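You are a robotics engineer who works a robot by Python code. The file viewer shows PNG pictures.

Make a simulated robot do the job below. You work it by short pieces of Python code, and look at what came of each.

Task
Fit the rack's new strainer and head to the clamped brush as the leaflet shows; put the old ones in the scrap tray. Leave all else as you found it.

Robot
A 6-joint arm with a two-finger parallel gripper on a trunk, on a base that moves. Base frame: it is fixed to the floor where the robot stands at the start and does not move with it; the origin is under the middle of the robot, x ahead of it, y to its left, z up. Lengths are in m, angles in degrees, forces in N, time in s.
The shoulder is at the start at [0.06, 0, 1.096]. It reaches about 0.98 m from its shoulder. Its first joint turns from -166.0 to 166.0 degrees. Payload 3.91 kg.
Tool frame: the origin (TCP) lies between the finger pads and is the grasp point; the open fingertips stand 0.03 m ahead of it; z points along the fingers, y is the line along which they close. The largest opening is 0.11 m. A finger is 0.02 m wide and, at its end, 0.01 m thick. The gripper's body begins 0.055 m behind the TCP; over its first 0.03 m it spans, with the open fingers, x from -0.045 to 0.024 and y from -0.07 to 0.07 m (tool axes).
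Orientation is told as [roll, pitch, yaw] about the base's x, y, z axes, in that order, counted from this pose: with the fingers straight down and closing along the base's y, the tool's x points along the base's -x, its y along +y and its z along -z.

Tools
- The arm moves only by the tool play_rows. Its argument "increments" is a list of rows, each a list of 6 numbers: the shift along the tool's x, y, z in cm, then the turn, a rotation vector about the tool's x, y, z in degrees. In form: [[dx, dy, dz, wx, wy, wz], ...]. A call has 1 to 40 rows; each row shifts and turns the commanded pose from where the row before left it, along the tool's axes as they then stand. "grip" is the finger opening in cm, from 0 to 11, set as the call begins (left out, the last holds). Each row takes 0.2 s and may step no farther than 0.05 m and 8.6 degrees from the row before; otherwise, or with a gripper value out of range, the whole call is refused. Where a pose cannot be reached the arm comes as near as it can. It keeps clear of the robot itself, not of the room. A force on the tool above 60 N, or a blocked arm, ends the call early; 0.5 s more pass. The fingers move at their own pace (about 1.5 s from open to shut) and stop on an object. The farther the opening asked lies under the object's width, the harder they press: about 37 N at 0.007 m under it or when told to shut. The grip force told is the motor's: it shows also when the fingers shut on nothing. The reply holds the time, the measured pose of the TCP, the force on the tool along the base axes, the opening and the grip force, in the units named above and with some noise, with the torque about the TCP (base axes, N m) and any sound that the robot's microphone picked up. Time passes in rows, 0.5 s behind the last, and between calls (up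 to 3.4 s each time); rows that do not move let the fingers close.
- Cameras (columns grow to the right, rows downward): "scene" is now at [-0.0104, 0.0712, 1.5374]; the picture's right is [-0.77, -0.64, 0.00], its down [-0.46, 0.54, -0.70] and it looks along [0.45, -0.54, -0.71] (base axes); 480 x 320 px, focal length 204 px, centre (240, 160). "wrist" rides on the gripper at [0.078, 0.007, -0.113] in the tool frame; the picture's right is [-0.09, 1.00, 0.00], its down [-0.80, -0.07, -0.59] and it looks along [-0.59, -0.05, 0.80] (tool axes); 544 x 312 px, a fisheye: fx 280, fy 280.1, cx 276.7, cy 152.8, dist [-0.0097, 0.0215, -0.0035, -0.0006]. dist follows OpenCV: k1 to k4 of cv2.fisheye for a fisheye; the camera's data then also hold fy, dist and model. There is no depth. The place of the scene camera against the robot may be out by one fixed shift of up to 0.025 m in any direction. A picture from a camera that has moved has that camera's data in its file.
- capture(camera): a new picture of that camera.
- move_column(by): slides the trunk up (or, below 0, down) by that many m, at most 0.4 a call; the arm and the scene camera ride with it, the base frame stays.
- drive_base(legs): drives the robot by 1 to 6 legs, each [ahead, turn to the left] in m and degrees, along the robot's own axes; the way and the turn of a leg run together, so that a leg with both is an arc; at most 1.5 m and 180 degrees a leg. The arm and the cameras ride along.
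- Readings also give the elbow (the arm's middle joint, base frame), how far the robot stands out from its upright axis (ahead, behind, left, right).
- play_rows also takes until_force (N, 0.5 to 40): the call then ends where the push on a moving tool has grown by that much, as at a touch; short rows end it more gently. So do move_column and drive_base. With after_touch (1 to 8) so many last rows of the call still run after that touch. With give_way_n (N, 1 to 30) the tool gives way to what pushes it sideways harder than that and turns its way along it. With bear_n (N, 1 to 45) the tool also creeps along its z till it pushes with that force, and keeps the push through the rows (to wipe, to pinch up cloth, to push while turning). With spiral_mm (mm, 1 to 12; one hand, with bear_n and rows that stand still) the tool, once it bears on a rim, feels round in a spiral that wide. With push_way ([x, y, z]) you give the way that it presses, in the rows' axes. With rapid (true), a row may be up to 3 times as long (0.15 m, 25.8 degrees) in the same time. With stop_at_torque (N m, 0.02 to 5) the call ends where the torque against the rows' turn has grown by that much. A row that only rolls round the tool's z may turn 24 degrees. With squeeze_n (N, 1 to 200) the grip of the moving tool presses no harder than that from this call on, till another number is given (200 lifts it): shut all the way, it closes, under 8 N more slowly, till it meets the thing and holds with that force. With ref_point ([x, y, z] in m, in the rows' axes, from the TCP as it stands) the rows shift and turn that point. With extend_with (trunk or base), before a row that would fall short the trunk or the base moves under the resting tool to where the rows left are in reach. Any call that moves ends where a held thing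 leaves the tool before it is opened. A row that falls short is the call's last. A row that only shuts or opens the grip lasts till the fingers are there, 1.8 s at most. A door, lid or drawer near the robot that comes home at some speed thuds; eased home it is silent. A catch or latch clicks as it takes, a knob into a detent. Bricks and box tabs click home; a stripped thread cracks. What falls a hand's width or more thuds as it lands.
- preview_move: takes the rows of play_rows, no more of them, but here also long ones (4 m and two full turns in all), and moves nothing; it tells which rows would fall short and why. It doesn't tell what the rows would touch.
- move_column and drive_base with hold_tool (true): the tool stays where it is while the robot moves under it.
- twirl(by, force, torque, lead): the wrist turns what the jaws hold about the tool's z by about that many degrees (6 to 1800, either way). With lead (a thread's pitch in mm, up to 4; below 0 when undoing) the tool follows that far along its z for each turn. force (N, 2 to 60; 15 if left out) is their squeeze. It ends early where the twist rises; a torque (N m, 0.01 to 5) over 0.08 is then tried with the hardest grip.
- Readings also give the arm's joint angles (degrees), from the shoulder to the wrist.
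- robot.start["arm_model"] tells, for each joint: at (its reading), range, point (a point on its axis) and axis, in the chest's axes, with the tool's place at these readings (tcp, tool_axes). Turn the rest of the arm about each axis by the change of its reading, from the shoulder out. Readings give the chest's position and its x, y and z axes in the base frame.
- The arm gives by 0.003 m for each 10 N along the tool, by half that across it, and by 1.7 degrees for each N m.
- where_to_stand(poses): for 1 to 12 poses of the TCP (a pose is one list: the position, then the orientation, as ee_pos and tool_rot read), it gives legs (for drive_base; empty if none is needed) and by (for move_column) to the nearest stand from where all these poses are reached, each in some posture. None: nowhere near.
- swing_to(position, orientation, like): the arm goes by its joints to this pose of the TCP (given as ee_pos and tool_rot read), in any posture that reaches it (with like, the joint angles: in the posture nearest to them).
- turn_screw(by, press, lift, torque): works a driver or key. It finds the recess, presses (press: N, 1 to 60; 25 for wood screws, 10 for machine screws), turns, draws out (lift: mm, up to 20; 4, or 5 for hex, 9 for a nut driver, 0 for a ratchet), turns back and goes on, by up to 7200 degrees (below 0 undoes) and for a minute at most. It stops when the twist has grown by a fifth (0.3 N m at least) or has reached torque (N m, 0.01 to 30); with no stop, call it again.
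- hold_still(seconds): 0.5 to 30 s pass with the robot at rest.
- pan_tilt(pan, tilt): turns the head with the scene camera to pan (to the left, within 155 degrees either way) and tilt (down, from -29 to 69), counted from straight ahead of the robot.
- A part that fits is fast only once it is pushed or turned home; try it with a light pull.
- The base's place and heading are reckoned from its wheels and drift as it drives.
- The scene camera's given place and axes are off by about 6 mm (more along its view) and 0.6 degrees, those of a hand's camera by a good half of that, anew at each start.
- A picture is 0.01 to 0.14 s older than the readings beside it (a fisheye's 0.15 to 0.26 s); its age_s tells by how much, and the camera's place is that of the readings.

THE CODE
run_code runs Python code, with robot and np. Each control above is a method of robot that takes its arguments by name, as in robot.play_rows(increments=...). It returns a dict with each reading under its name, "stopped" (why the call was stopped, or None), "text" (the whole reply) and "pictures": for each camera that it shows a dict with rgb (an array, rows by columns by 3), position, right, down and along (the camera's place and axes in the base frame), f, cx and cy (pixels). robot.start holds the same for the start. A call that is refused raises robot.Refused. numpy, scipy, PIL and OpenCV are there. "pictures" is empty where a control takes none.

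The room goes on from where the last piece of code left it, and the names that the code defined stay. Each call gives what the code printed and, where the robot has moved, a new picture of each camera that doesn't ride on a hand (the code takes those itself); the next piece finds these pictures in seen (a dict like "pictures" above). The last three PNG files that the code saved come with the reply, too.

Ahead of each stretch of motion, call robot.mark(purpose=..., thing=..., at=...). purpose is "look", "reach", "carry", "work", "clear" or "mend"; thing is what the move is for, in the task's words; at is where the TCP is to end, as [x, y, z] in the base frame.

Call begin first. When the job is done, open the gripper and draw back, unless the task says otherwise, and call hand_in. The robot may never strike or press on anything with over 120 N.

Request:
begin()

```text
The code runs in /workdir/runs/start0.
t: 0.0
ee_pos: [0.0801, -0.4394, 1.1121]
tool_rot: [0.0, 0.0, -0.1]
wrist_force: [0.4, 0.6, 0.4]
torque: [-0.03, 0.01, -0.03]
gripper_width: 0.1097
grip_force: 0.0
joint angles: [87.4, 9.9, 0.0, 112.4, 0.0, 57.6, -87.4]
elbow: [0.0648, -0.1046, 1.483]
trunk travel left (down, up): [-0.521, 0.089]
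robot x, y, heading: [0.0015, 0.0002, 0.1]
stands out: [0.26, 0.26, 0.263, 0.509]
chest position: [-0.0001, -0.0014, 1.0957]
chest axes: [[1.0, 0.0, 0.0], [0.0, 1.0, 0.0], [0.0, 0.0, 1.0]]
head pan, tilt: [-50.0, 45.2]
at 0 s; pictures: scene
```

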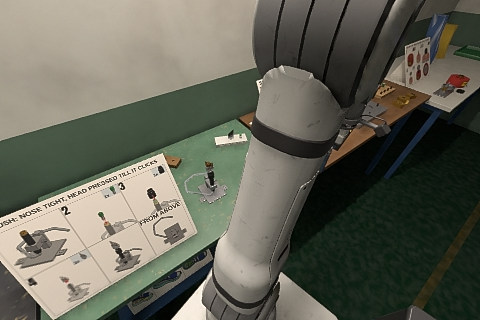

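```python
from PIL import Image
import cv2
print({k:v for k,v in robot.start.items() if k not in('pictures','text')})
def save(p,name,scale=2,crop=None):
    im=Image.fromarray(p['rgb'])
    if crop: im=im.crop(crop)
    im=im.resize((int(im.width*scale),int(im.height*scale)),Image.LANCZOS); im.save(name)
s=robot.capture(camera='scene')['pictures']['scene']
w=robot.capture(camera='wrist')['pictures']['wrist']
print({k:v for k,v in s.items() if k!='rgb'})
print({k:v for k,v in w.items() if k!='rgb'})
save(s,'s.png',3); save(w,'w.png',2); save(s,'l.png',6,(0,140,220,320))
```

```text
{'stopped': None, 't': 0.0, 'ee_pos': [0.0801, -0.4394, 1.1121], 'tool_rot': [0.0, 0.0, -0.1], 'wrist_force': [0.4, 0.6, 0.4], 'torque': [-0.03, 0.01, -0.03], 'gripper_width': 0.1097, 'grip_force': 0.0, 'joint angles': [87.4, 9.9, 0.0, 112.4, 0.0, 57.6, -87.4], 'elbow': [0.0648, -0.1046, 1.483], 'trunk travel left (down, up)': [-0.521, 0.089], 'robot x, y, heading': [0.0015, 0.0002, 0.1], 'stands out': [0.26, 0.26, 0.263, 0.509], 'chest position': [-0.0001, -0.0014, 1.0957], 'chest axes': [[1.0, 0.0, 0.0], [0.0, 1.0, 0.0], [0.0, 0.0, 1.0]], 'head pan, tilt': [-50.0, 45.2], 'arm_model': {'at': [87.44, 9.95, 0.0, 112.4, 0.0, 57.64, -87.44], 'range': [[-164.0, 164.0], [-84.0, 118.0], [0.0, 0.0], [2.0, 147.0], [-164.0, 164.0], [-115.0, 115.0], [-172.0, 172.0]], 'point': [[0.06, 0.0, -0.1598], [0.06, 0.0, 0.0002], [0.061, -0.0207, 0.1183], [0.0648, -0.1062, 0.3876], [0.0702, -0.2263, 0.3562], [0.0796, -0.4387, 0.2215], [0.0796, -0.4387, 0.1515]], 'axis': [[0.0, 0.0, -1.0], [0.999, 0.0446, 0.0], [0.0, 0.0, 0.0], [0.999, 0.0446, 0.0], [0.0376, -0.8439, -0.5351], [0.999, 0.0446, -0.0001], [-0.0001, -0.0001, -1.0]], 'slides': [False, False, False, False, False, False, False], 'tcp': [0.0796, -0.4387,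 0.0165], 'tool_axes': [[-1.0, 0.0, 0.0001], [0.0, 1.0, -0.0001], [-0.0001, -0.0001, -1.0]]}}
{'position': array([-0.0104,  0.0712,  1.5374]), 'right': array([-0.7657, -0.6432,  0.    ]), 'down': array([-0.4567,  0.5438, -0.7041]), 'along': array([ 0.4529, -0.5391, -0.7101]), 'f': 203.6, 'cx': 240.0, 'cy': 160.0, 'age_s': 0.031}
{'position': array([ 9.0000e-04, -4.3230e-01,  1.2259e+00]), 'right': array([8.770e-02, 9.961e-01, 4.000e-04]), 'down': array([ 0.8013, -0.0708,  0.5941]), 'along': array([ 0.5918, -0.0518, -0.8044]), 'f': 280.0, 'cx': 276.7, 'cy': 152.8, 'fy': 280.1, 'dist': array([-0.0097,  0.0215, -0.0035, -0.0006]), 'model': 'fisheye', 'age_s': 0.174}
at 0 s; pictures: s.png, w.png, l.png
```

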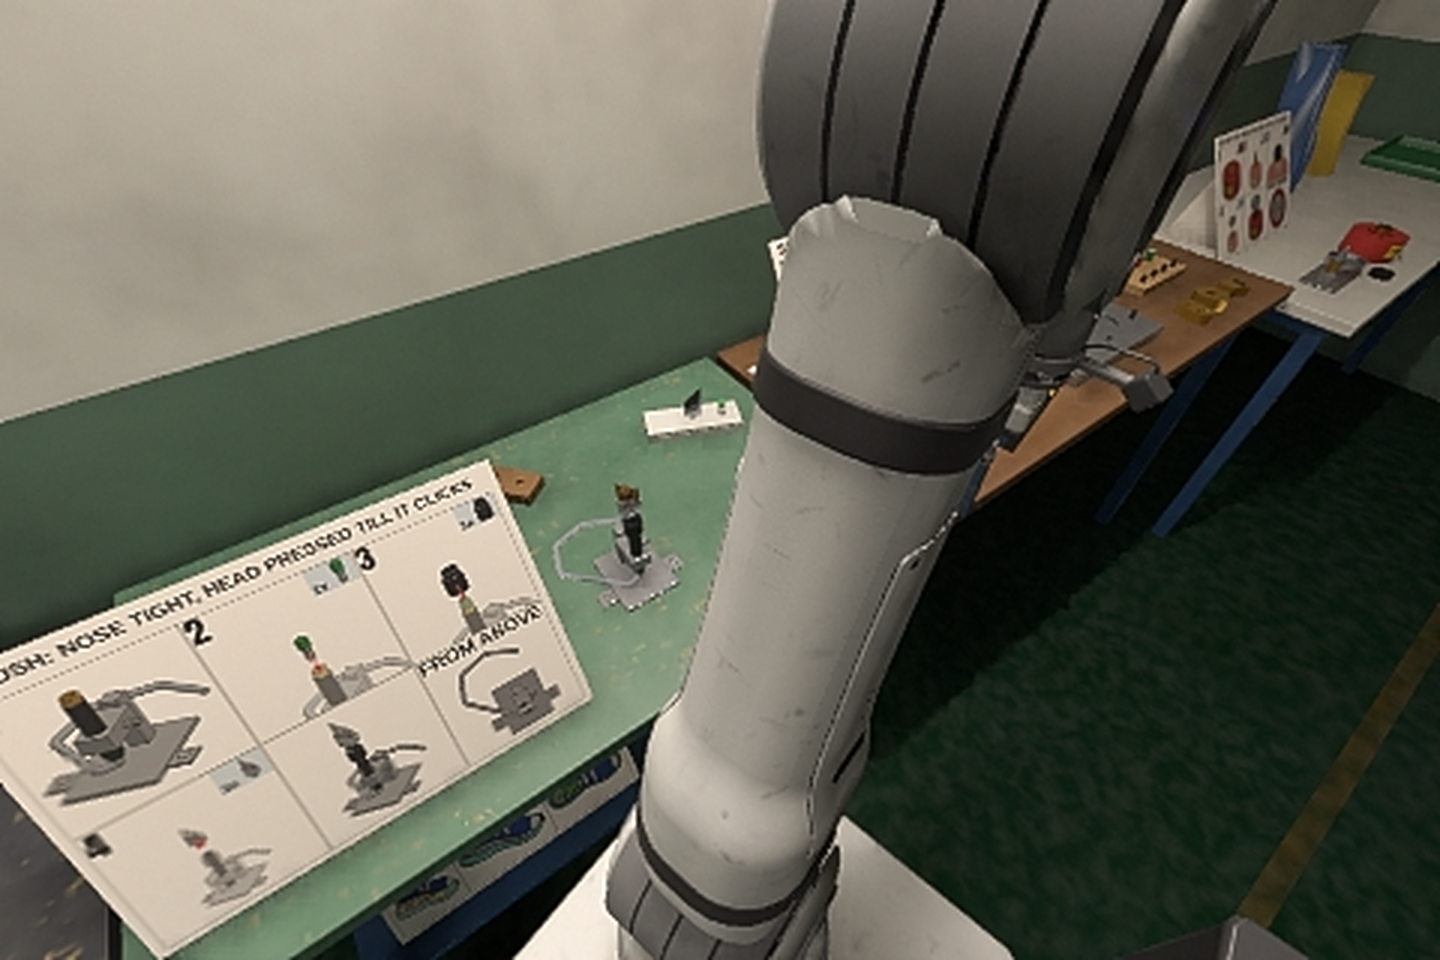

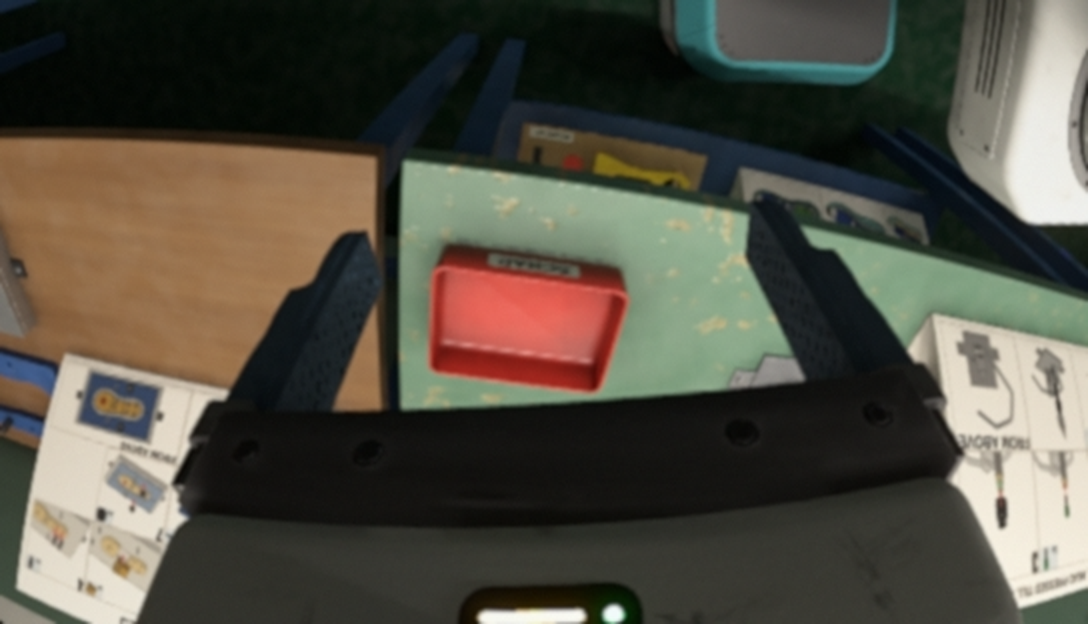

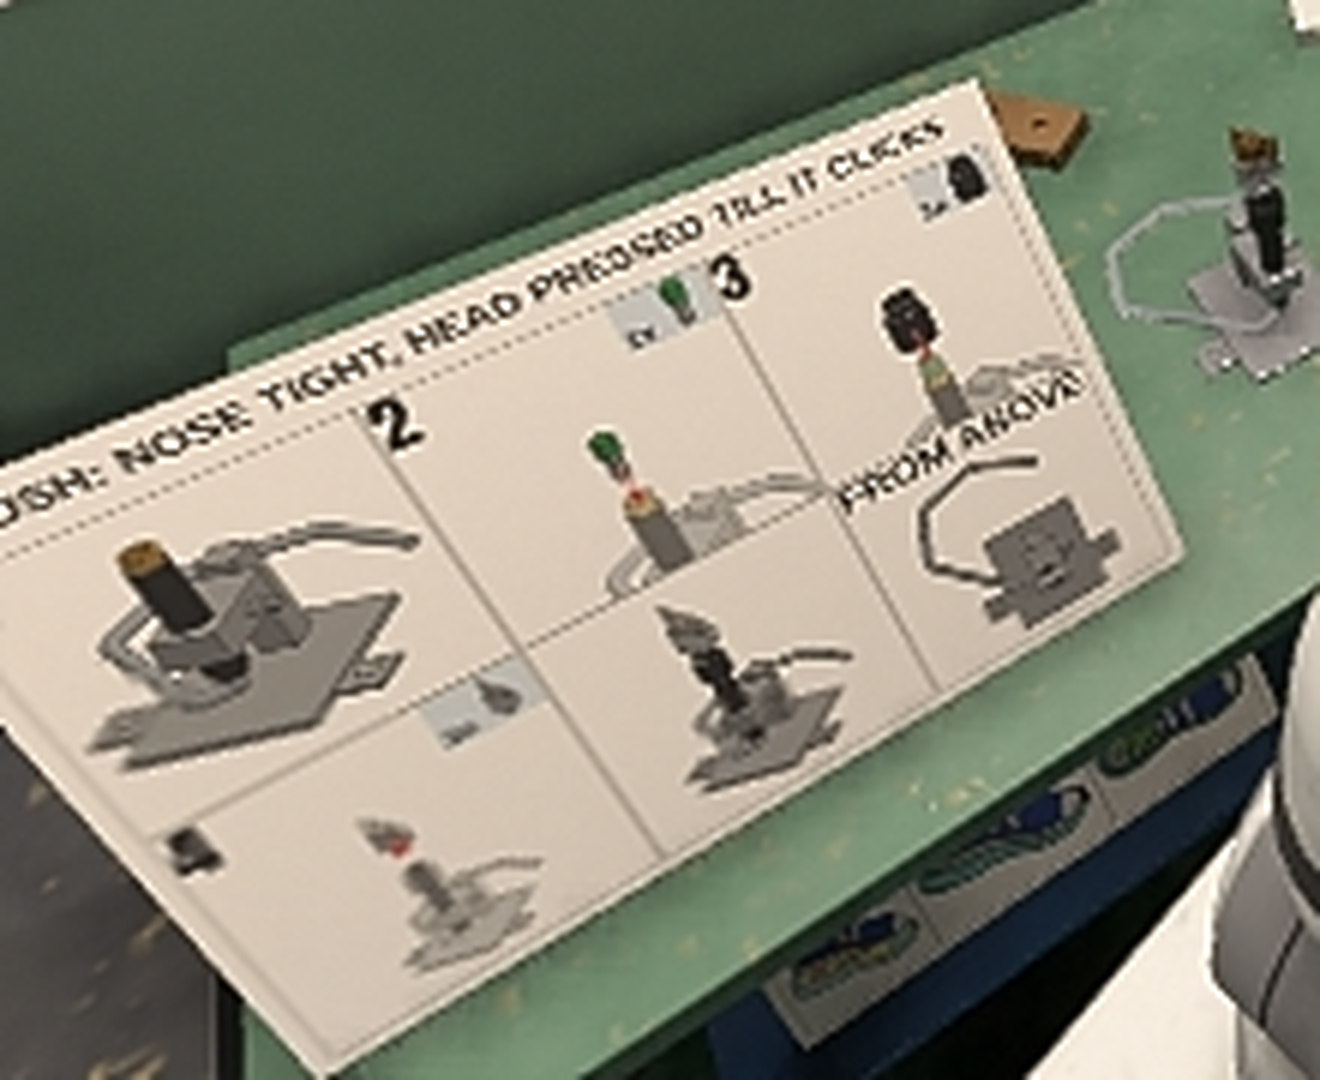

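```python
s0=s; w0=w
robot.mark(purpose='look',thing='leaflet',at=[0.08,-0.439,1.112])
r=robot.pan_tilt(pan=-12,tilt=48)
print(r['text'])
def avg(cam,n=6):
    ps=[robot.capture(camera=cam)['pictures'][cam] for _ in range(n)]
    p=dict(ps[-1]); p['rgb']=np.clip(np.mean([q['rgb'].astype(float) for q in ps],0)+.5,0,255).astype(np.uint8); return p
s1=avg('scene')
print({k:v for k,v in s1.items() if k!='rgb'})
save(s1,'s.png',3)
```

```text
t: 1.4
ee_pos: [0.0801, -0.4394, 1.1121]
tool_rot: [0.0, 0.0, -0.1]
wrist_force: [-0.2, -0.1, 0.4]
torque: [-0.01, 0.0, 0.02]
gripper_width: 0.1097
grip_force: 0.1
joint angles: [87.4, 9.9, 0.0, 112.4, 0.0, 57.6, -87.4]
elbow: [0.0648, -0.1046, 1.483]
trunk travel left (down, up): [-0.521, 0.089]
robot x, y, heading: [0.0015, 0.0002, 0.1]
stands out: [0.26, 0.26, 0.263, 0.509]
chest position: [-0.0001, -0.0014, 1.0957]
chest axes: [[1.0, 0.0, 0.0], [0.0, 1.0, 0.0], [0.0, 0.0, 1.0]]
head pan, tilt: [-12.0, 48.1]
{'position': array([0.0206, 0.1293, 1.5324]), 'right': array([-0.2074, -0.9783,  0.    ]), 'down': array([-0.728 ,  0.1544, -0.668 ]), 'along': array([ 0.6535, -0.1385, -0.7442]), 'f': 203.6, 'cx': 240.0, 'cy': 160.0, 'age_s': 0.031}
at 1 s; pictures: scene, s.png
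```

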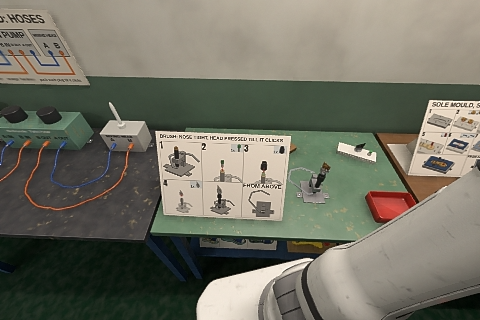

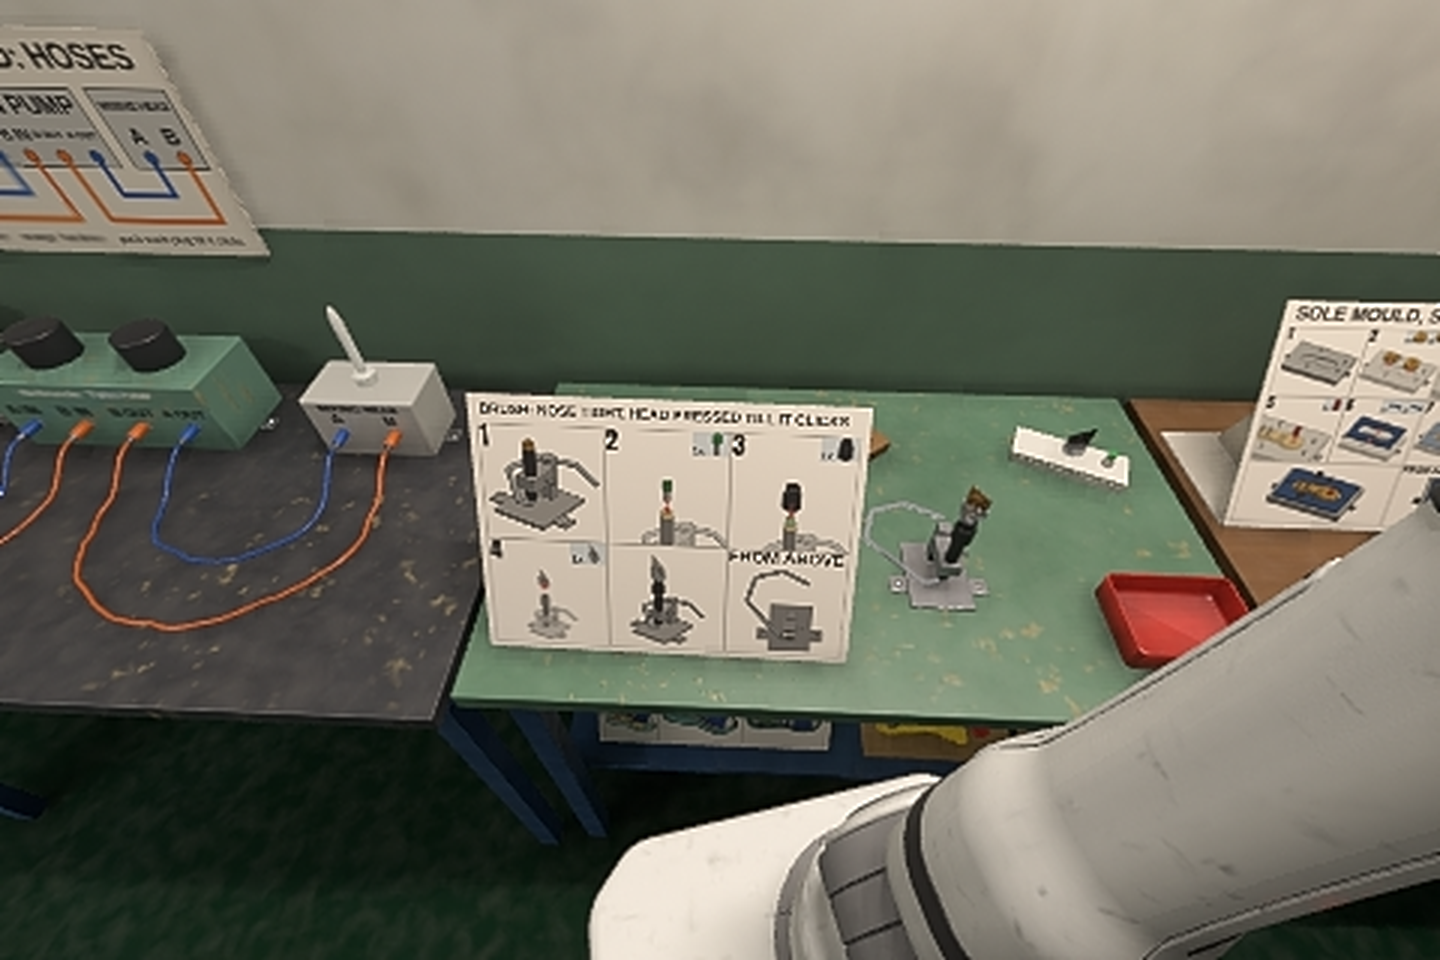

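```python
save(s1,'l.png',9,(150,125,300,228))
save(s1,'a.png',10,(280,125,425,230))
save(s0,'b.png',12,(155,115,265,210))
```

```text
at 1 s; pictures: l.png, a.png, b.png
```

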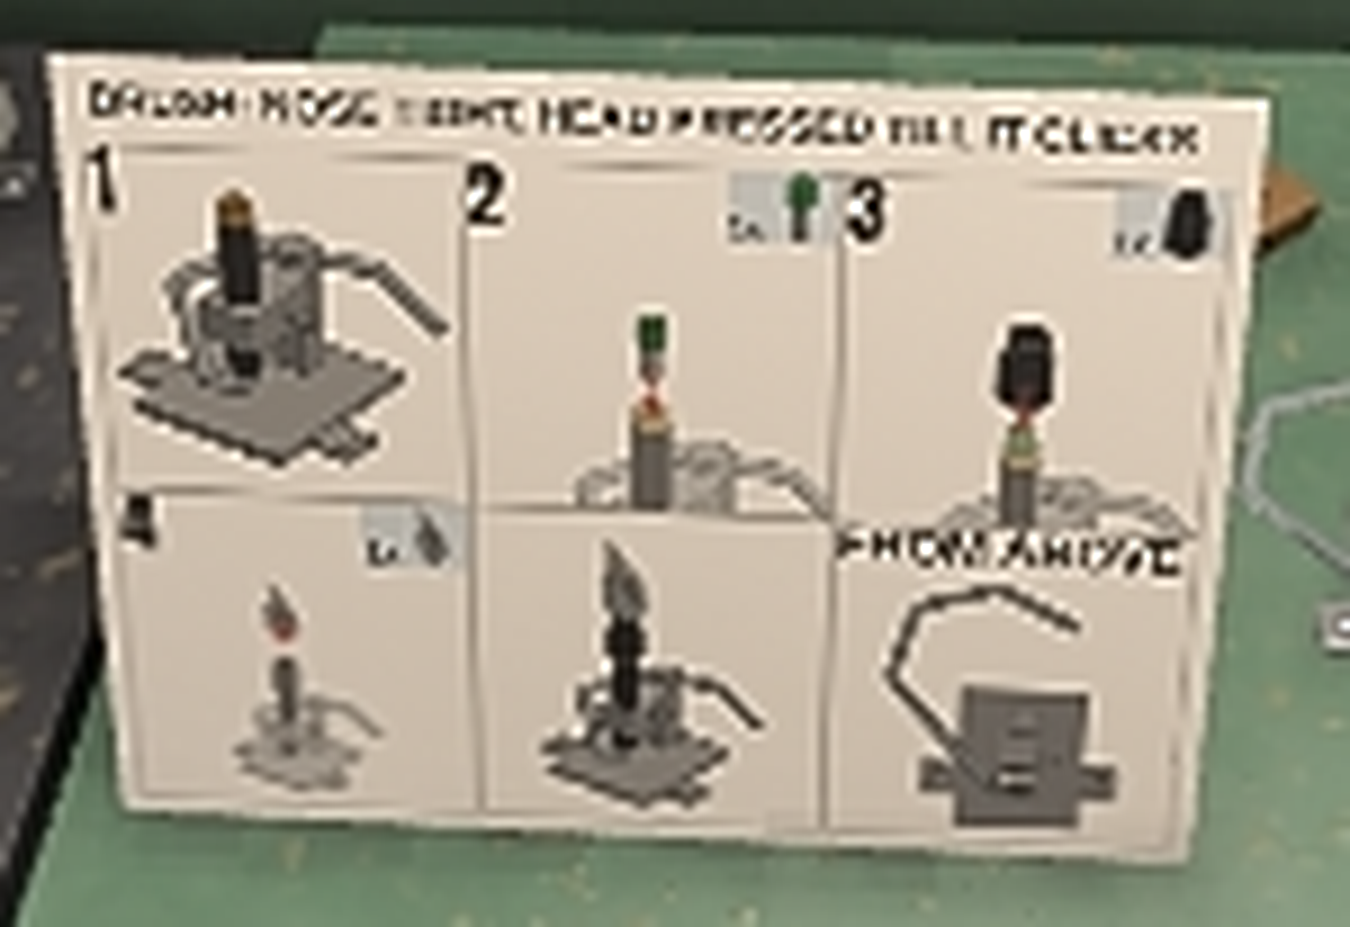

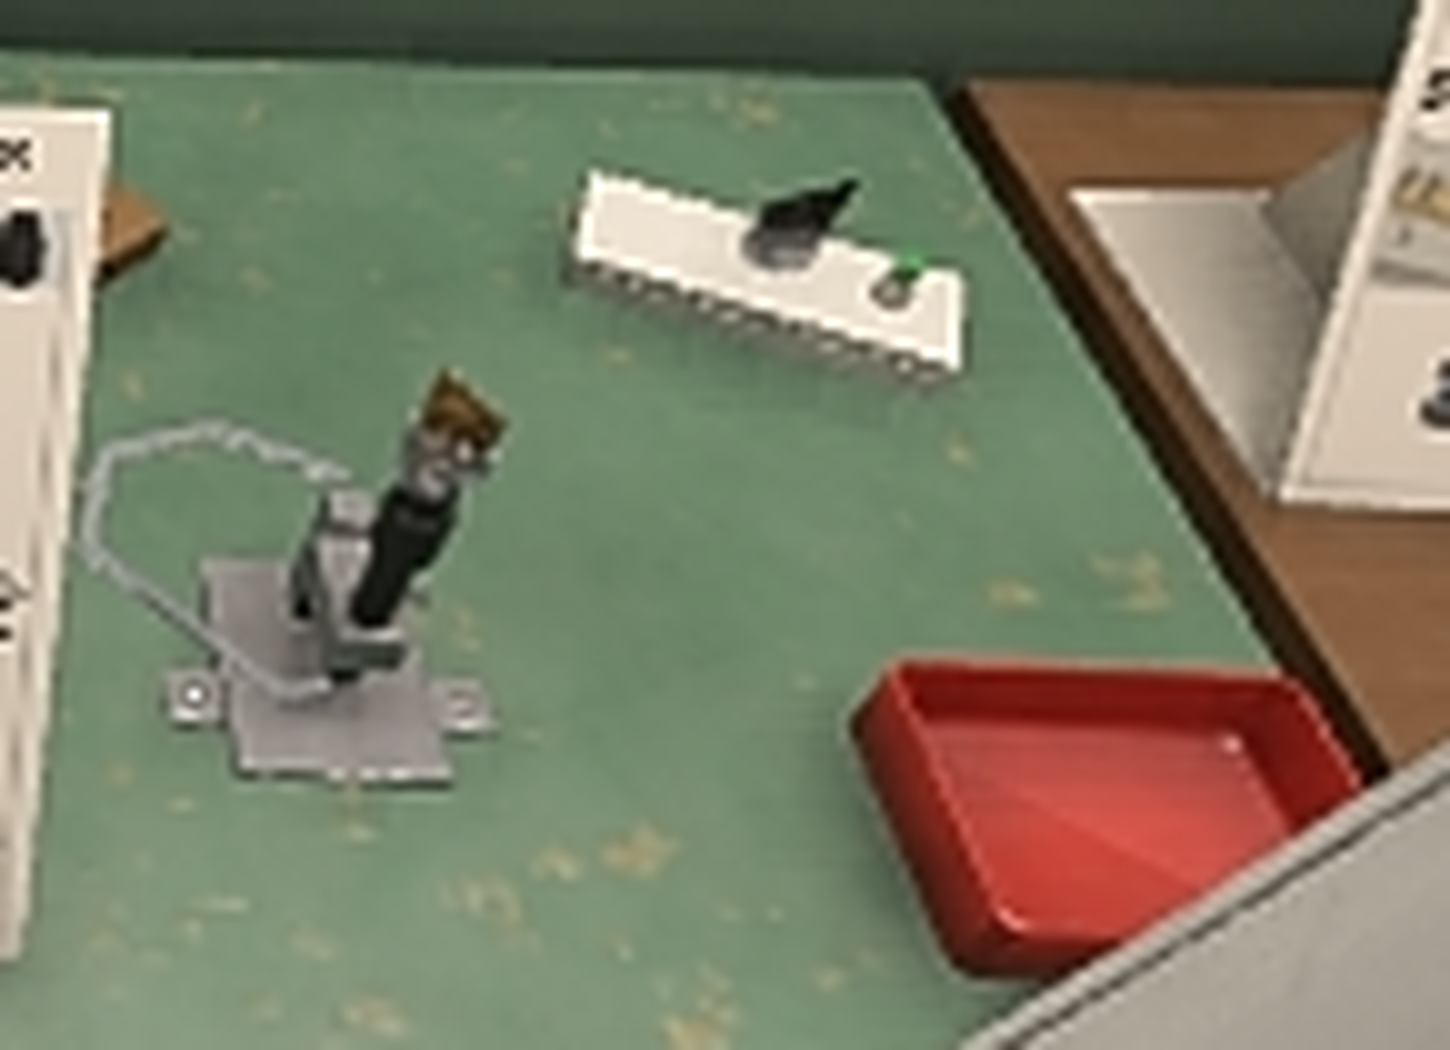

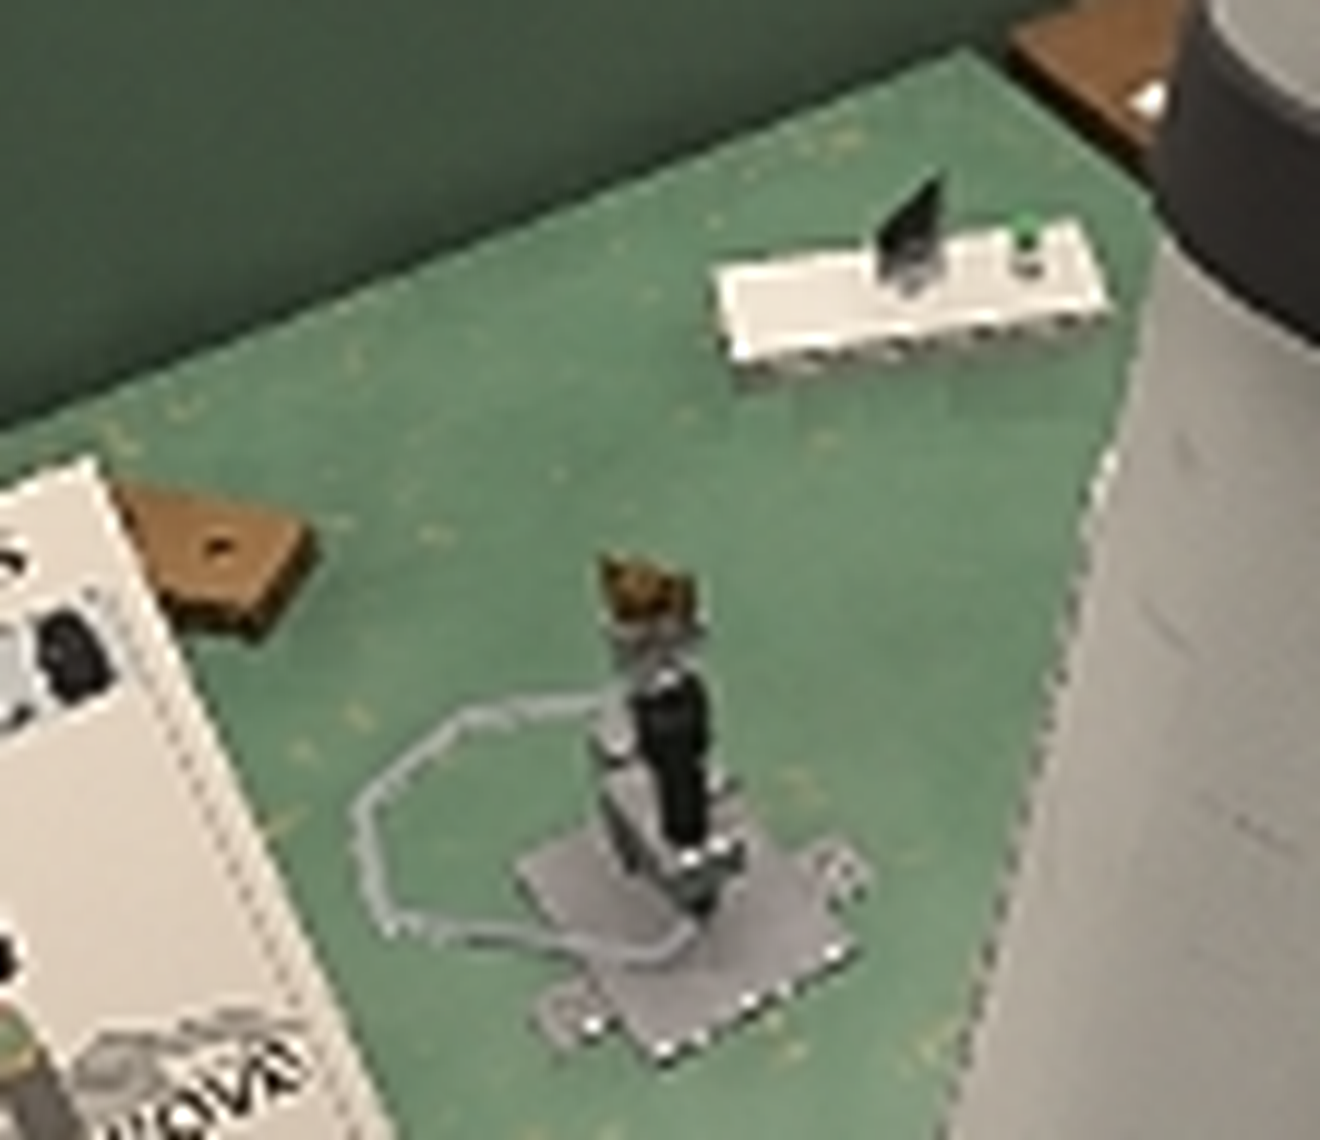

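```python
from scipy.spatial.transform import Rotation as Rot
def axes(p): return np.array([p['right'],p['down'],p['along']]).T
def ray(p,u,v):
    if p.get('model')=='fisheye':
        K=np.array([[p['f'],0,p['cx']],[0,p['fy'],p['cy']],[0,0,1]])
        x,y=cv2.fisheye.undistortPoints(np.array([[[u,v]]],float),K,np.array(p['dist'],float))[0,0]
    else: x,y=(u-p['cx'])/p['f'],(v-p['cy'])/p['f']
    d=axes(p)@np.array([x,y,1.]); return np.array(p['position'],float),d/np.linalg.norm(d)
def proj(p,X):
    X=np.atleast_2d(np.array(X,float)); c=(X-p['position'])@axes(p)
    if p.get('model')=='fisheye':
        r=np.hypot(c[:,0],c[:,1]); th=np.arctan2(r,c[:,2]); k=p['dist']
        td=th*(1+k[0]*th**2+k[1]*th**4+k[2]*th**6+k[3]*th**8); sc=td/np.maximum(r,1e-12)
        return np.c_[p['cx']+p['f']*c[:,0]*sc,p['cy']+p['fy']*c[:,1]*sc]
    return np.c_[p['cx']+p['f']*c[:,0]/c[:,2],p['cy']+p['f']*c[:,1]/c[:,2]]
def tri(*obs):
    A=np.zeros((3,3));b=np.zeros(3)
    rs=[ray(*o) for o in obs]
    for o,d in rs:
        M=np.eye(3)-np.outer(d,d);A+=M;b+=M@o
    X=np.linalg.solve(A,b)
    return X.round(4),[round(float(np.linalg.norm(np.cross(X-o,d))),4) for o,d in rs]
def onz(p,u,v,z):
    o,d=ray(p,u,v); return (o+d*(z-o[2])/d[2]).round(4)
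# tray rim corners
print(tri((s1,369.5,191.2),(w0,603/2,392/2)))
print(tri((s1,409.5,193),(w0,430/2,372/2)))
print(tri((s1,380.5,218),(w0,628/2,291/2)))
# paint chip
print(tri((s1,344,210),(w0,712/2,325/2)))
print(tri((s1,325.2,203),(w0,763/2,354/2)))
for z in (.74,.76,.78,.8):
  print(z,[onz(s1,u,v,z) for u,v in [(151,232),(355,241),(372,133),(186,128)]])
save(w0,'w.png',4,(180,40,544,312))
```

```text
(array([ 0.3268, -0.4198,  0.9036]), [0.0017, 0.0017])
(array([ 0.2891, -0.5545,  0.907 ]), [0.0026, 0.0026])
(array([ 0.2306, -0.3976,  0.8962]), [0.0039, 0.0039])
(array([ 0.2995, -0.3204,  0.857 ]), [0.0047, 0.0047])
(array([ 0.3402, -0.267 ,  0.8562]), [0.0041, 0.0041])
0.74 [array([0.414 , 0.4071, 0.74  ]), array([ 0.2142, -0.3647,  0.74  ]), array([ 0.7646, -0.8294,  0.74  ]), array([1.0407, 0.2492, 0.74  ])]
0.76 [array([0.404 , 0.4001, 0.76  ]), array([ 0.2093, -0.3522,  0.76  ]), array([ 0.7458, -0.8052,  0.76  ]), array([1.015 , 0.2462, 0.76  ])]
0.78 [array([0.3941, 0.3931, 0.78  ]), array([ 0.2044, -0.3398,  0.78  ]), array([ 0.7271, -0.781 ,  0.78  ]), array([0.9893, 0.2431, 0.78  ])]
0.8 [array([0.3842, 0.3861, 0.8   ]), array([ 0.1995, -0.3273,  0.8   ]), array([ 0.7083, -0.7568,  0.8   ]), array([0.9635, 0.2401, 0.8   ])]
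at 1 s; pictures: w.png
```

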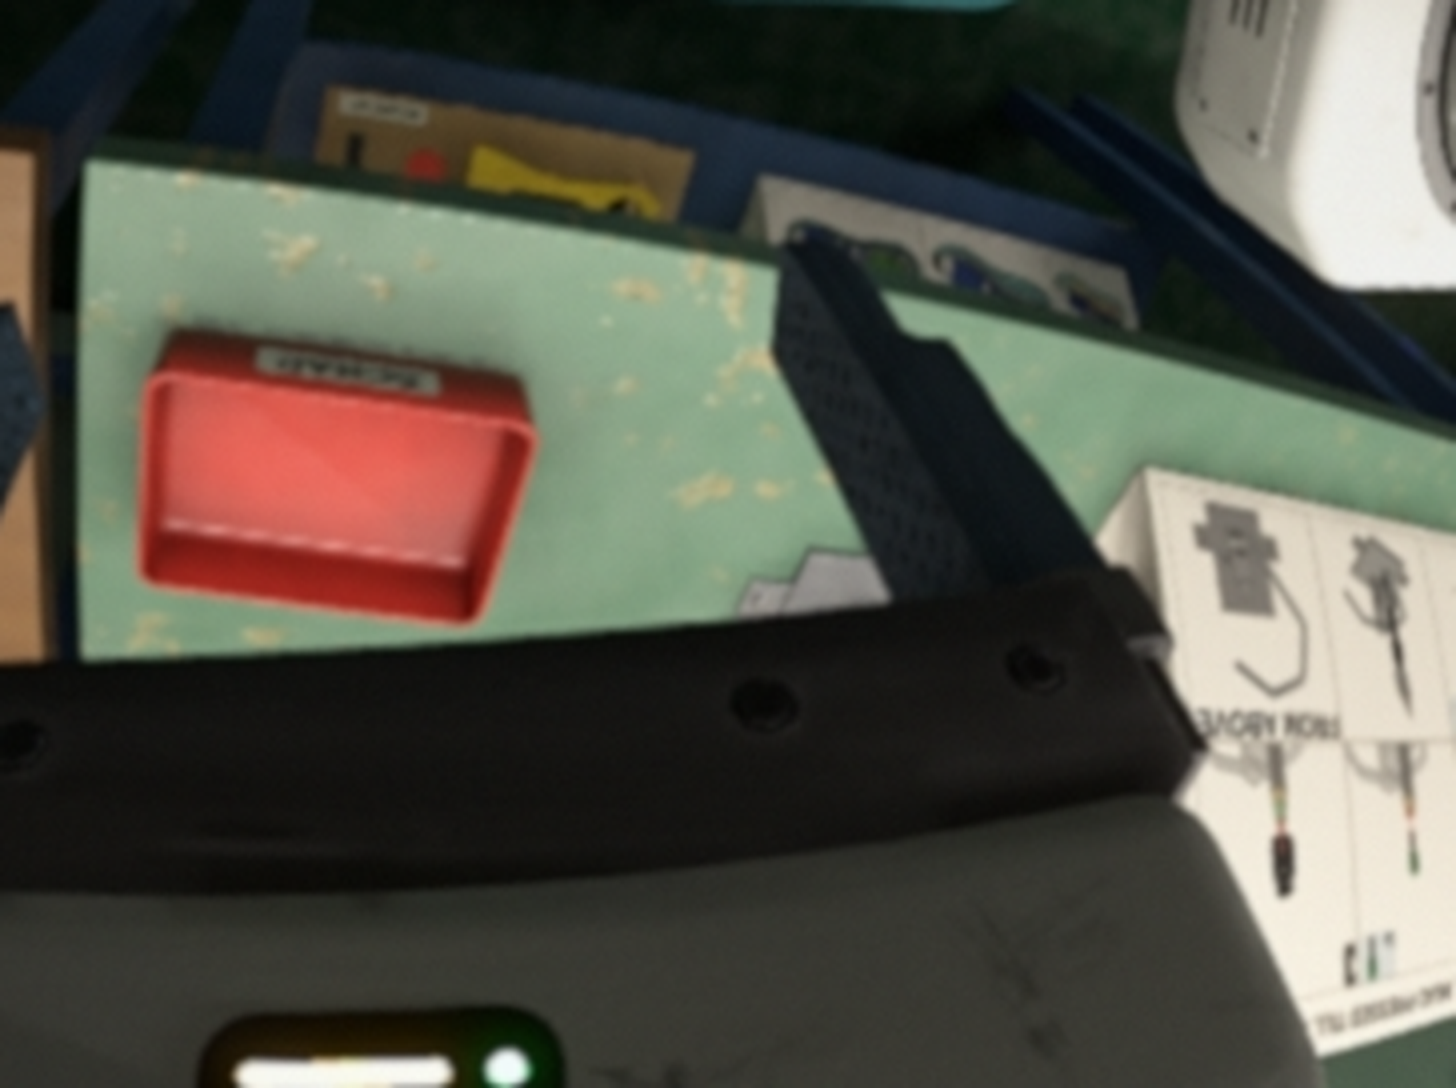

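```python
Z=.857
for n,(u,v,z) in dict(plate1=(304,202.5,Z),plate2=(325,203.3,Z),plate3=(300.3,181.2,Z),rack1=(339.3,142.3,Z+.02),rack2=(337.6,150.8,Z+.02),rack3=(376,162,Z+.02),rack4=(376.2,152.5,Z+.02),nhead=(357.7,150.5,Z+.02),nstr=(369,154.5,Z+.02),leafb1=(164,215,Z),leafb2=(282,221,Z),e1=(151,232,Z),e2=(355,241,Z),e3=(372,133,Z),e4=(186,128,Z),wood=(296,148,Z+.015)).items():
    print(n,onz(s1,u,v,z))
print('headtop',tri((s1,326.5,165.7),(s0,155+650/12,115+575/12)))
print('nose top',tri((s1,323,174),(s0,155+668/12,115+680/12)))
print('clamp',tri((s1,317,187.5),(s0,155+690/12,115+845/12)))
print('leaf top',tri((s1,291,136),(s0,155+92/12,115+458/12)))
for z in (.95,.97,1.0,1.02,1.04): print(z,onz(s1,326.5,165.7,z),onz(s1,323,174,z))
for z in (.86,.88,.9,.92):print(z,onz(s1,314.5,193,z))
for z in (1.0,1.05,1.1,1.15):print(z,onz(s1,291,136,z),onz(s1,155,131,z))
```

```text
plate1 [ 0.3541 -0.187   0.857 ]
plate2 [ 0.3346 -0.2625  0.857 ]
plate3 [ 0.4491 -0.2128  0.857 ]
rack1 [ 0.6087 -0.4716  0.877 ]
rack2 [ 0.5594 -0.4347  0.877 ]
rack3 [ 0.4639 -0.5608  0.877 ]
rack4 [ 0.5139 -0.5981  0.877 ]
nhead [ 0.5423 -0.5245  0.877 ]
nstr [ 0.5096 -0.5589  0.877 ]
leafb1 [0.4108 0.3253 0.857 ]
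leafb2 [ 0.3014 -0.081   0.857 ]
e1 [0.3559 0.3661 0.857 ]
e2 [ 0.1856 -0.2918  0.857 ]
e3 [ 0.6548 -0.6879  0.857 ]
e4 [0.8901 0.2315 0.857 ]
wood [ 0.6197 -0.2611  0.872 ]
headtop (array([ 0.3703, -0.2229,  1.0464]), [0.0023, 0.0023])
nose top (array([ 0.3629, -0.2177,  1.0135]), [0.0014, 0.0014])
clamp (array([ 0.3473, -0.2044,  0.9632]), [0.0014, 0.0014])
leaf top (array([ 0.4326, -0.1114,  1.1352]), [0.0012, 0.0012])
0.95 [ 0.4367 -0.2904  0.95  ] [ 0.4031 -0.2589  0.95  ]
0.97 [ 0.4224 -0.276   0.97  ] [ 0.3899 -0.2456  0.97  ]
1.0 [ 0.4009 -0.2544  1.    ] [ 0.3702 -0.2256  1.    ]
1.02 [ 0.3867 -0.24    1.02  ] [ 0.3571 -0.2123  1.02  ]
1.04 [ 0.3724 -0.2256  1.04  ] [ 0.344  -0.1989  1.04  ]
0.86 [ 0.3831 -0.2426  0.86  ]
0.88 [ 0.3723 -0.2315  0.88  ]
0.9 [ 0.3616 -0.2204  0.9   ]
0.92 [ 0.3508 -0.2094  0.92  ]
1.0 [ 0.5705 -0.1921  1.    ] [0.7127 0.3327 1.    ]
1.05 [ 0.5189 -0.1619  1.05  ] [0.6477 0.3136 1.05  ]
1.1 [ 0.4672 -0.1318  1.1   ] [0.5827 0.2945 1.1   ]
1.15 [ 0.4156 -0.1016  1.15  ] [0.5177 0.2754 1.15  ]
at 1 s; pictures: none, as the robot has not moved
```

```python
for p,a,b in [(s1,(324.1,161.8),(330.1,166.8)),(s0,(204.5,160.8),(212.7,162.6))]:
    A=onz(p,*a,1.046);B=onz(p,*b,1.046);print(A,B,np.degrees(np.arctan2(*(A-B)[[1,0]])),np.linalg.norm(A-B))
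R0=np.diag([-1.,1,-1])
def Rof(rpy): return Rot.from_euler('xyz',rpy,degrees=True).as_matrix()@R0
last=r
def show(r):
    global last; last=r
    print({k:r.get(k) for k in('t','ee_pos','tool_rot','wrist_force','torque','gripper_width','grip_force','stopped')})
    known=('t:','ee_pos','tool_rot','wrist_force','torque:','gripper_width','grip_force','elbow','trunk travel','robot x','stands out','chest ','head pan')
    for l in r['text'].splitlines():
        if not l.startswith(known): print('   ',l)
    return r
def rows_from(poses,p0,Ra):
    rows=[];p=np.array(p0,float);R=Ra
    for q,Q in poses:
        rows.append(list(R.T@(np.array(q)-p)*100)+list(Rot.from_matrix(R.T@Q).as_rotvec(degrees=True)));p=np.array(q);R=Q
    return [[float(x) for x in r] for r in rows]
from scipy.spatial.transform import Slerp
def plan(pts,rpy,v=0.035,wmax=7.0,start=None,blend=0.03,rot_span=(0,1)):
    p0=np.array((start or last)['ee_pos'],float);Ra=Rof((start or last)['tool_rot']);Rb=Rof(rpy)
    P=[p0]+[np.array(q,float) for q in pts]
    path=[P[0]]
    for i in range(1,len(P)-1):
        a,b,c=P[i-1],P[i],P[i+1]
        d=min(blend,np.linalg.norm(a-b)/2,np.linalg.norm(c-b)/2)
        A=b+(a-b)/np.linalg.norm(a-b)*d;C=b+(c-b)/np.linalg.norm(c-b)*d
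        for t in np.linspace(0,1,12): path.append((1-t)**2*A+2*t*(1-t)*b+t*t*C)
    path.append(P[-1]);path=np.array(path)
    S=np.r_[0,np.cumsum(np.linalg.norm(np.diff(path,axis=0),axis=1))];L=S[-1]
    ang=np.degrees(Rot.from_matrix(Ra.T@Rb).magnitude())
    n=int(max(3,np.ceil(1.5*L/v),np.ceil(1.5*ang/wmax/(rot_span[1]-rot_span[0]))))
    sl=Slerp([0,1],Rot.from_matrix([Ra,Rb]));poses=[]
    for i in range(1,n+1):
        t=i/n;e=3*t*t-2*t**3
        q=np.array([np.interp(e*L,S,path[:,k]) for k in range(3)])
        er=np.clip((e-rot_span[0])/(rot_span[1]-rot_span[0]),0,1)
        poses.append((q,sl(er).as_matrix()))
    return rows_from(poses,p0,Ra)
def go(pts,rpy,grip=None,v=0.035,wmax=7.0,blend=0.03,rot_span=(0,1),**kw):
    if np.ndim(pts)==1: pts=[pts]
    rows=plan(pts,rpy,v,wmax,blend=blend,rot_span=rot_span)
    if grip is not None: kw['grip']=grip
    return show(robot.play_rows(increments=rows,**kw))
print(robot.preview_move(increments=plan([(0.365,-0.222,1.13),(0.365,-0.222,1.0)],[0,0,-45]))['text'])
print(robot.where_to_stand(poses=[[0.365,-0.222,1.0,0,0,-15],[0.365,-0.222,1.15,0,0,-15],[0.54,-0.525,0.91,0,0,-35],[0.51,-0.56,0.91,0,0,-35],[0.54,-0.525,1.1,0,0,-35],[0.26,-0.475,0.93,0,0,-15]]))
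save(s1,'a.png',24,(305,155,340,200));save(s1,'b.png',24,(335,135,380,170));save(s0,'c.png',24,(210,125,255,150))
```

```text
[ 0.3846 -0.2217  1.046 ] [ 0.3616 -0.23    1.046 ] 19.842970373458044 0.024451789300580867
[ 0.3926 -0.2216  1.046 ] [ 0.3653 -0.2335  1.046 ] 23.552263672894696 0.029780866340655708
every row is in reach
{'stopped': None, 'text': 'legs: [[0.0, -90.0], [0.225, 0.0], [0.0, 90.0]]\nby: 0.0', 'legs': [[0.0, -90.0], [0.225, 0.0], [0.0, 90.0]], 'by': 0.0, 'pictures': {}}
at 1 s; pictures: scene, a.png, b.png, c.png
```

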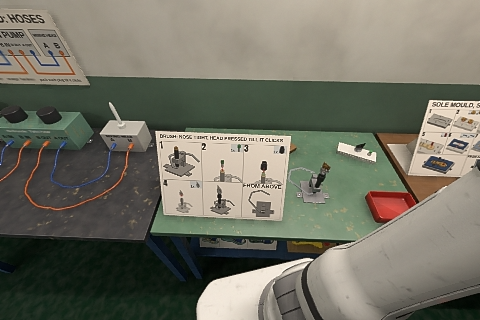

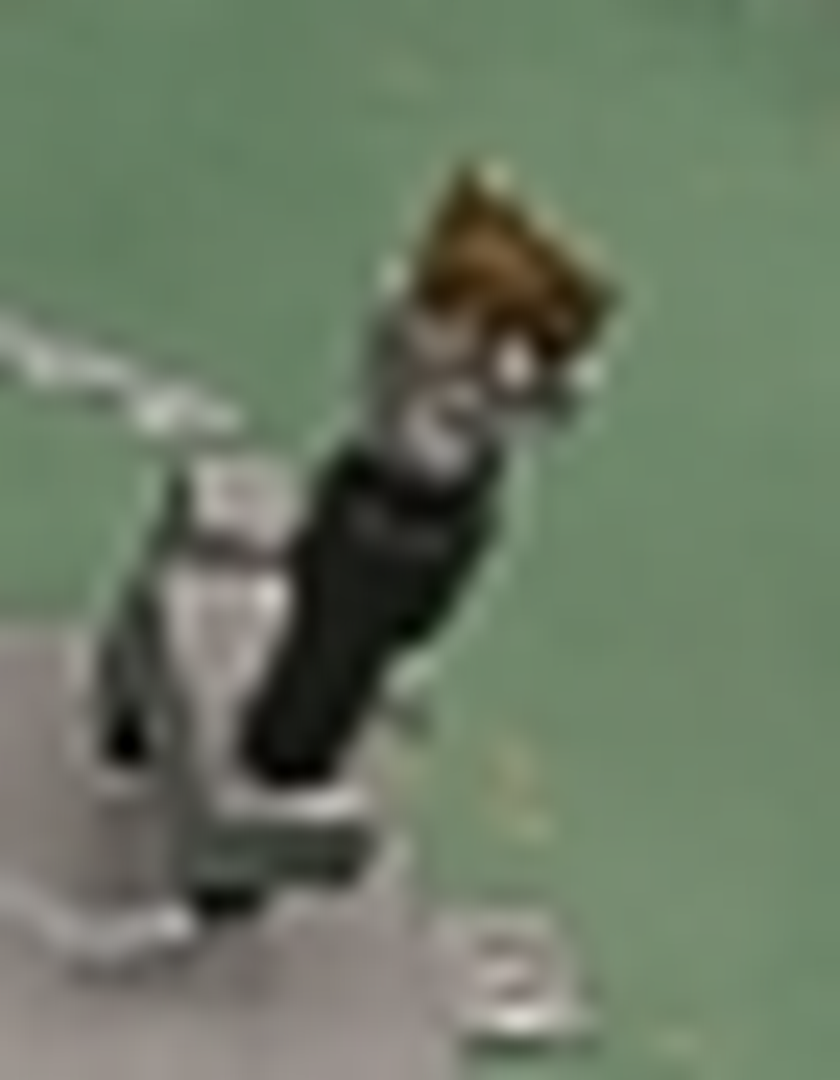

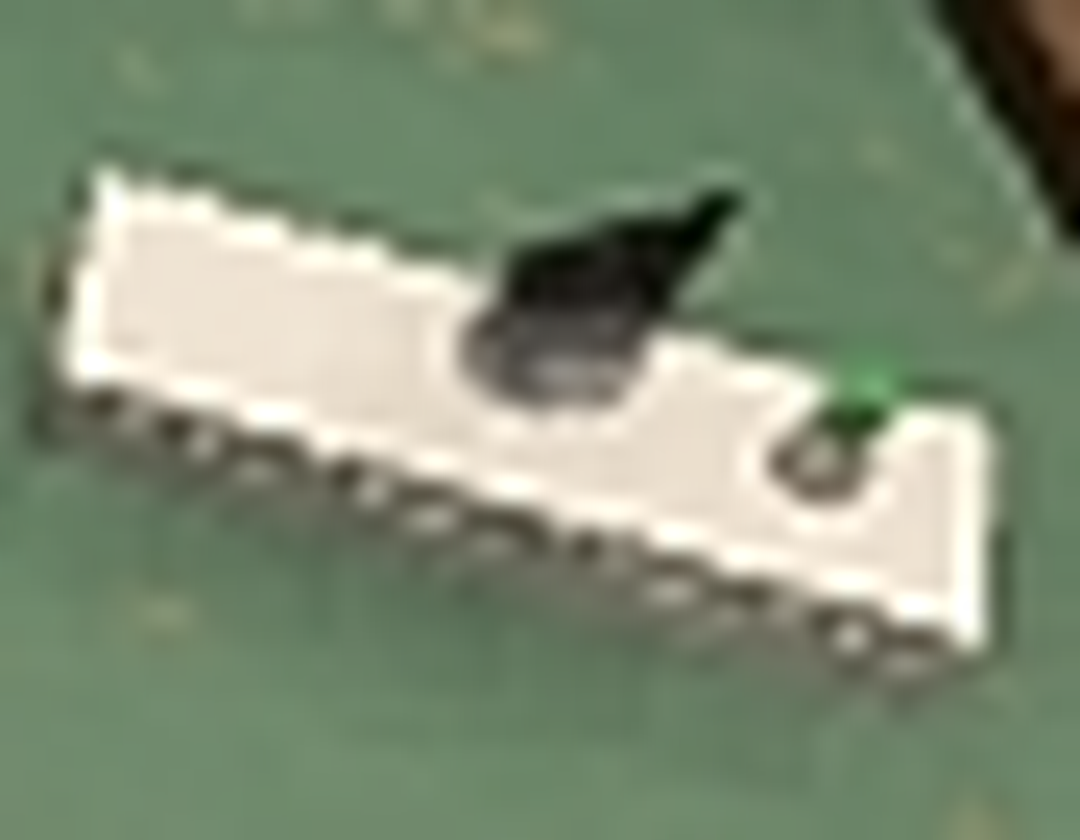

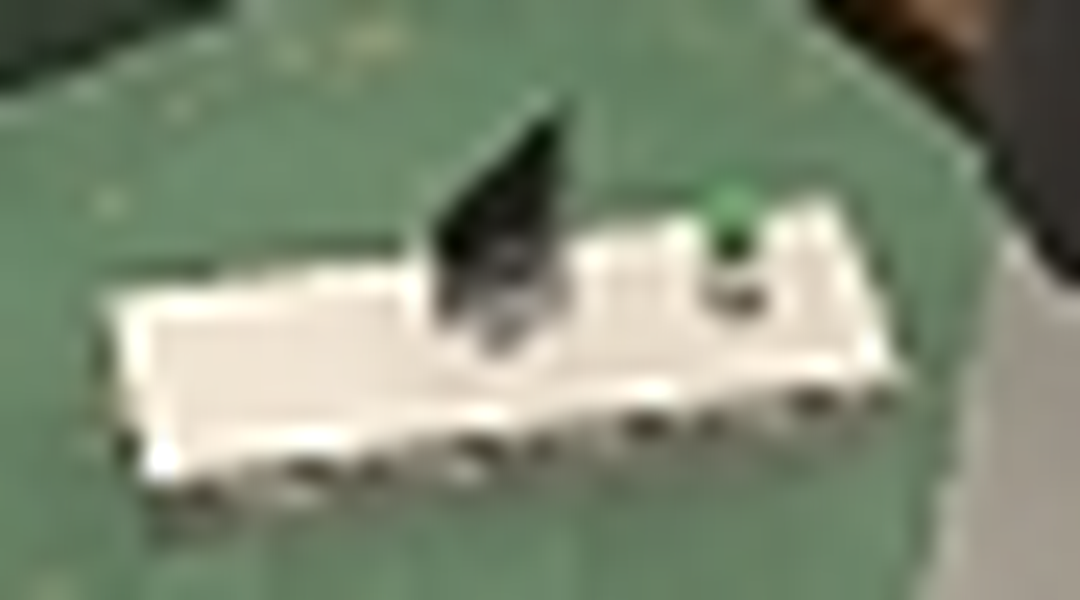

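```python
for P in [[0.365,-0.222,1.0,0,0,-15],[0.365,-0.222,1.15,0,0,-15],[0.54,-0.525,0.91,0,0,-35],[0.51,-0.56,0.91,0,0,-35],[0.54,-0.525,1.0,0,0,-35],[0.54,-0.525,1.1,0,0,-35],[0.26,-0.475,0.93,0,0,-15],[0.42,-0.38,0.89,0,0,-35]]:
    print(P,robot.where_to_stand(poses=[P])['text'].replace('\n',' '))
    print('    ',robot.preview_move(increments=rows_from([(P[:3],Rof(P[3:]))],last['ee_pos'],Rof(last['tool_rot'])))['text'])
```

```text
[0.365, -0.222, 1.0, 0, 0, -15] legs: [] by: 0.0
     every row is in reach
[0.365, -0.222, 1.15, 0, 0, -15] legs: [] by: 0.0
     every row is in reach
[0.54, -0.525, 0.91, 0, 0, -35] legs: [[0.0, -90.0], [0.15, 0.0], [0.0, 90.0]] by: 0.0
     every row is in reach
[0.51, -0.56, 0.91, 0, 0, -35] legs: [[0.0, -90.0], [0.15, 0.0], [0.0, 90.0]] by: 0.0
     every row is in reach
[0.54, -0.525, 1.0, 0, 0, -35] legs: [[0.0, -90.0], [0.15, 0.0], [0.0, 90.0]] by: 0.0
     every row is in reach
[0.54, -0.525, 1.1, 0, 0, -35] legs: [[0.0, -90.0], [0.225, 0.0], [0.0, 90.0]] by: 0.0
     every row is in reach
[0.26, -0.475, 0.93, 0, 0, -15] legs: [] by: 0.0
     every row is in reach
[0.42, -0.38, 0.89, 0, 0, -35] legs: [] by: 0.0
     every row is in reach
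at 1 s; pictures: scene
```

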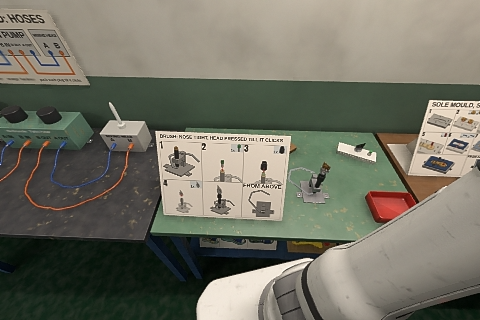

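```python
for P in [[0.56,-0.545,0.91,0,0,-35],[0.53,-0.58,0.91,0,0,-35],[0.53,-0.58,0.98,0,0,-35],[0.56,-0.6,0.98,0,0,-35]]:
    print(P,robot.preview_move(increments=rows_from([(P[:3],Rof(P[3:]))],last['ee_pos'],Rof(last['tool_rot'])))['text'])
W={}
def snap(name,n=6):
    p=avg('wrist',n); rs=[robot.capture(camera='wrist') for _ in range(1)]
    p['ee']=np.array(rs[0].get('ee_pos',last['ee_pos']));p['rot']=np.array(rs[0].get('tool_rot',last['tool_rot']));p['gw']=rs[0].get('gripper_width',last['gripper_width'])
    W[name]=p;return p
snap('start')
robot.mark(purpose='reach',thing='old head',at=[0.365,-0.222,1.04])
go([0.305,-0.235,1.115],[0,0,-15],grip=6,v=0.045)
p=snap('a');save(p,'w.png',2.5)
print(p['ee'],p['rot'],p['position'])
```

```text
[0.56, -0.545, 0.91, 0, 0, -35] every row is in reach
[0.53, -0.58, 0.91, 0, 0, -35] every row is in reach
[0.53, -0.58, 0.98, 0, 0, -35] every row is in reach
[0.56, -0.6, 0.98, 0, 0, -35] would fall short: row 1 (row 1: the arm is stretched; short by 0.014 m and 1.0 degrees; no clear posture reaches the last pose from here; it does with the base 0.2 m ahead and 0.0 to the left; it does with the tool turned by [-17.0, -25.0, 0.0] degrees about the base axes; with extend_with the robot looks for a place from which the rows are in reach)
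{'t': 4.0, 'ee_pos': [0.3051, -0.2343, 1.114], 'tool_rot': [-0.2, 0.1, -14.8], 'wrist_force': [0.2, -0.2, 0.1], 'torque': [0.02, -0.02, 0.03], 'gripper_width': 0.0603, 'grip_force': 0.0, 'stopped': None}
    joint angles: [43.6, -3.8, 0.0, 128.1, -0.3, 55.6, -28.6]
    joints allow a turn about the tool's z of: [200.0, -140.0]
[ 0.3051 -0.2343  1.114 ] [ -0.2   0.1 -14.8] [ 0.2287 -0.2072  1.2279]
at 4 s; pictures: scene, w.png
```

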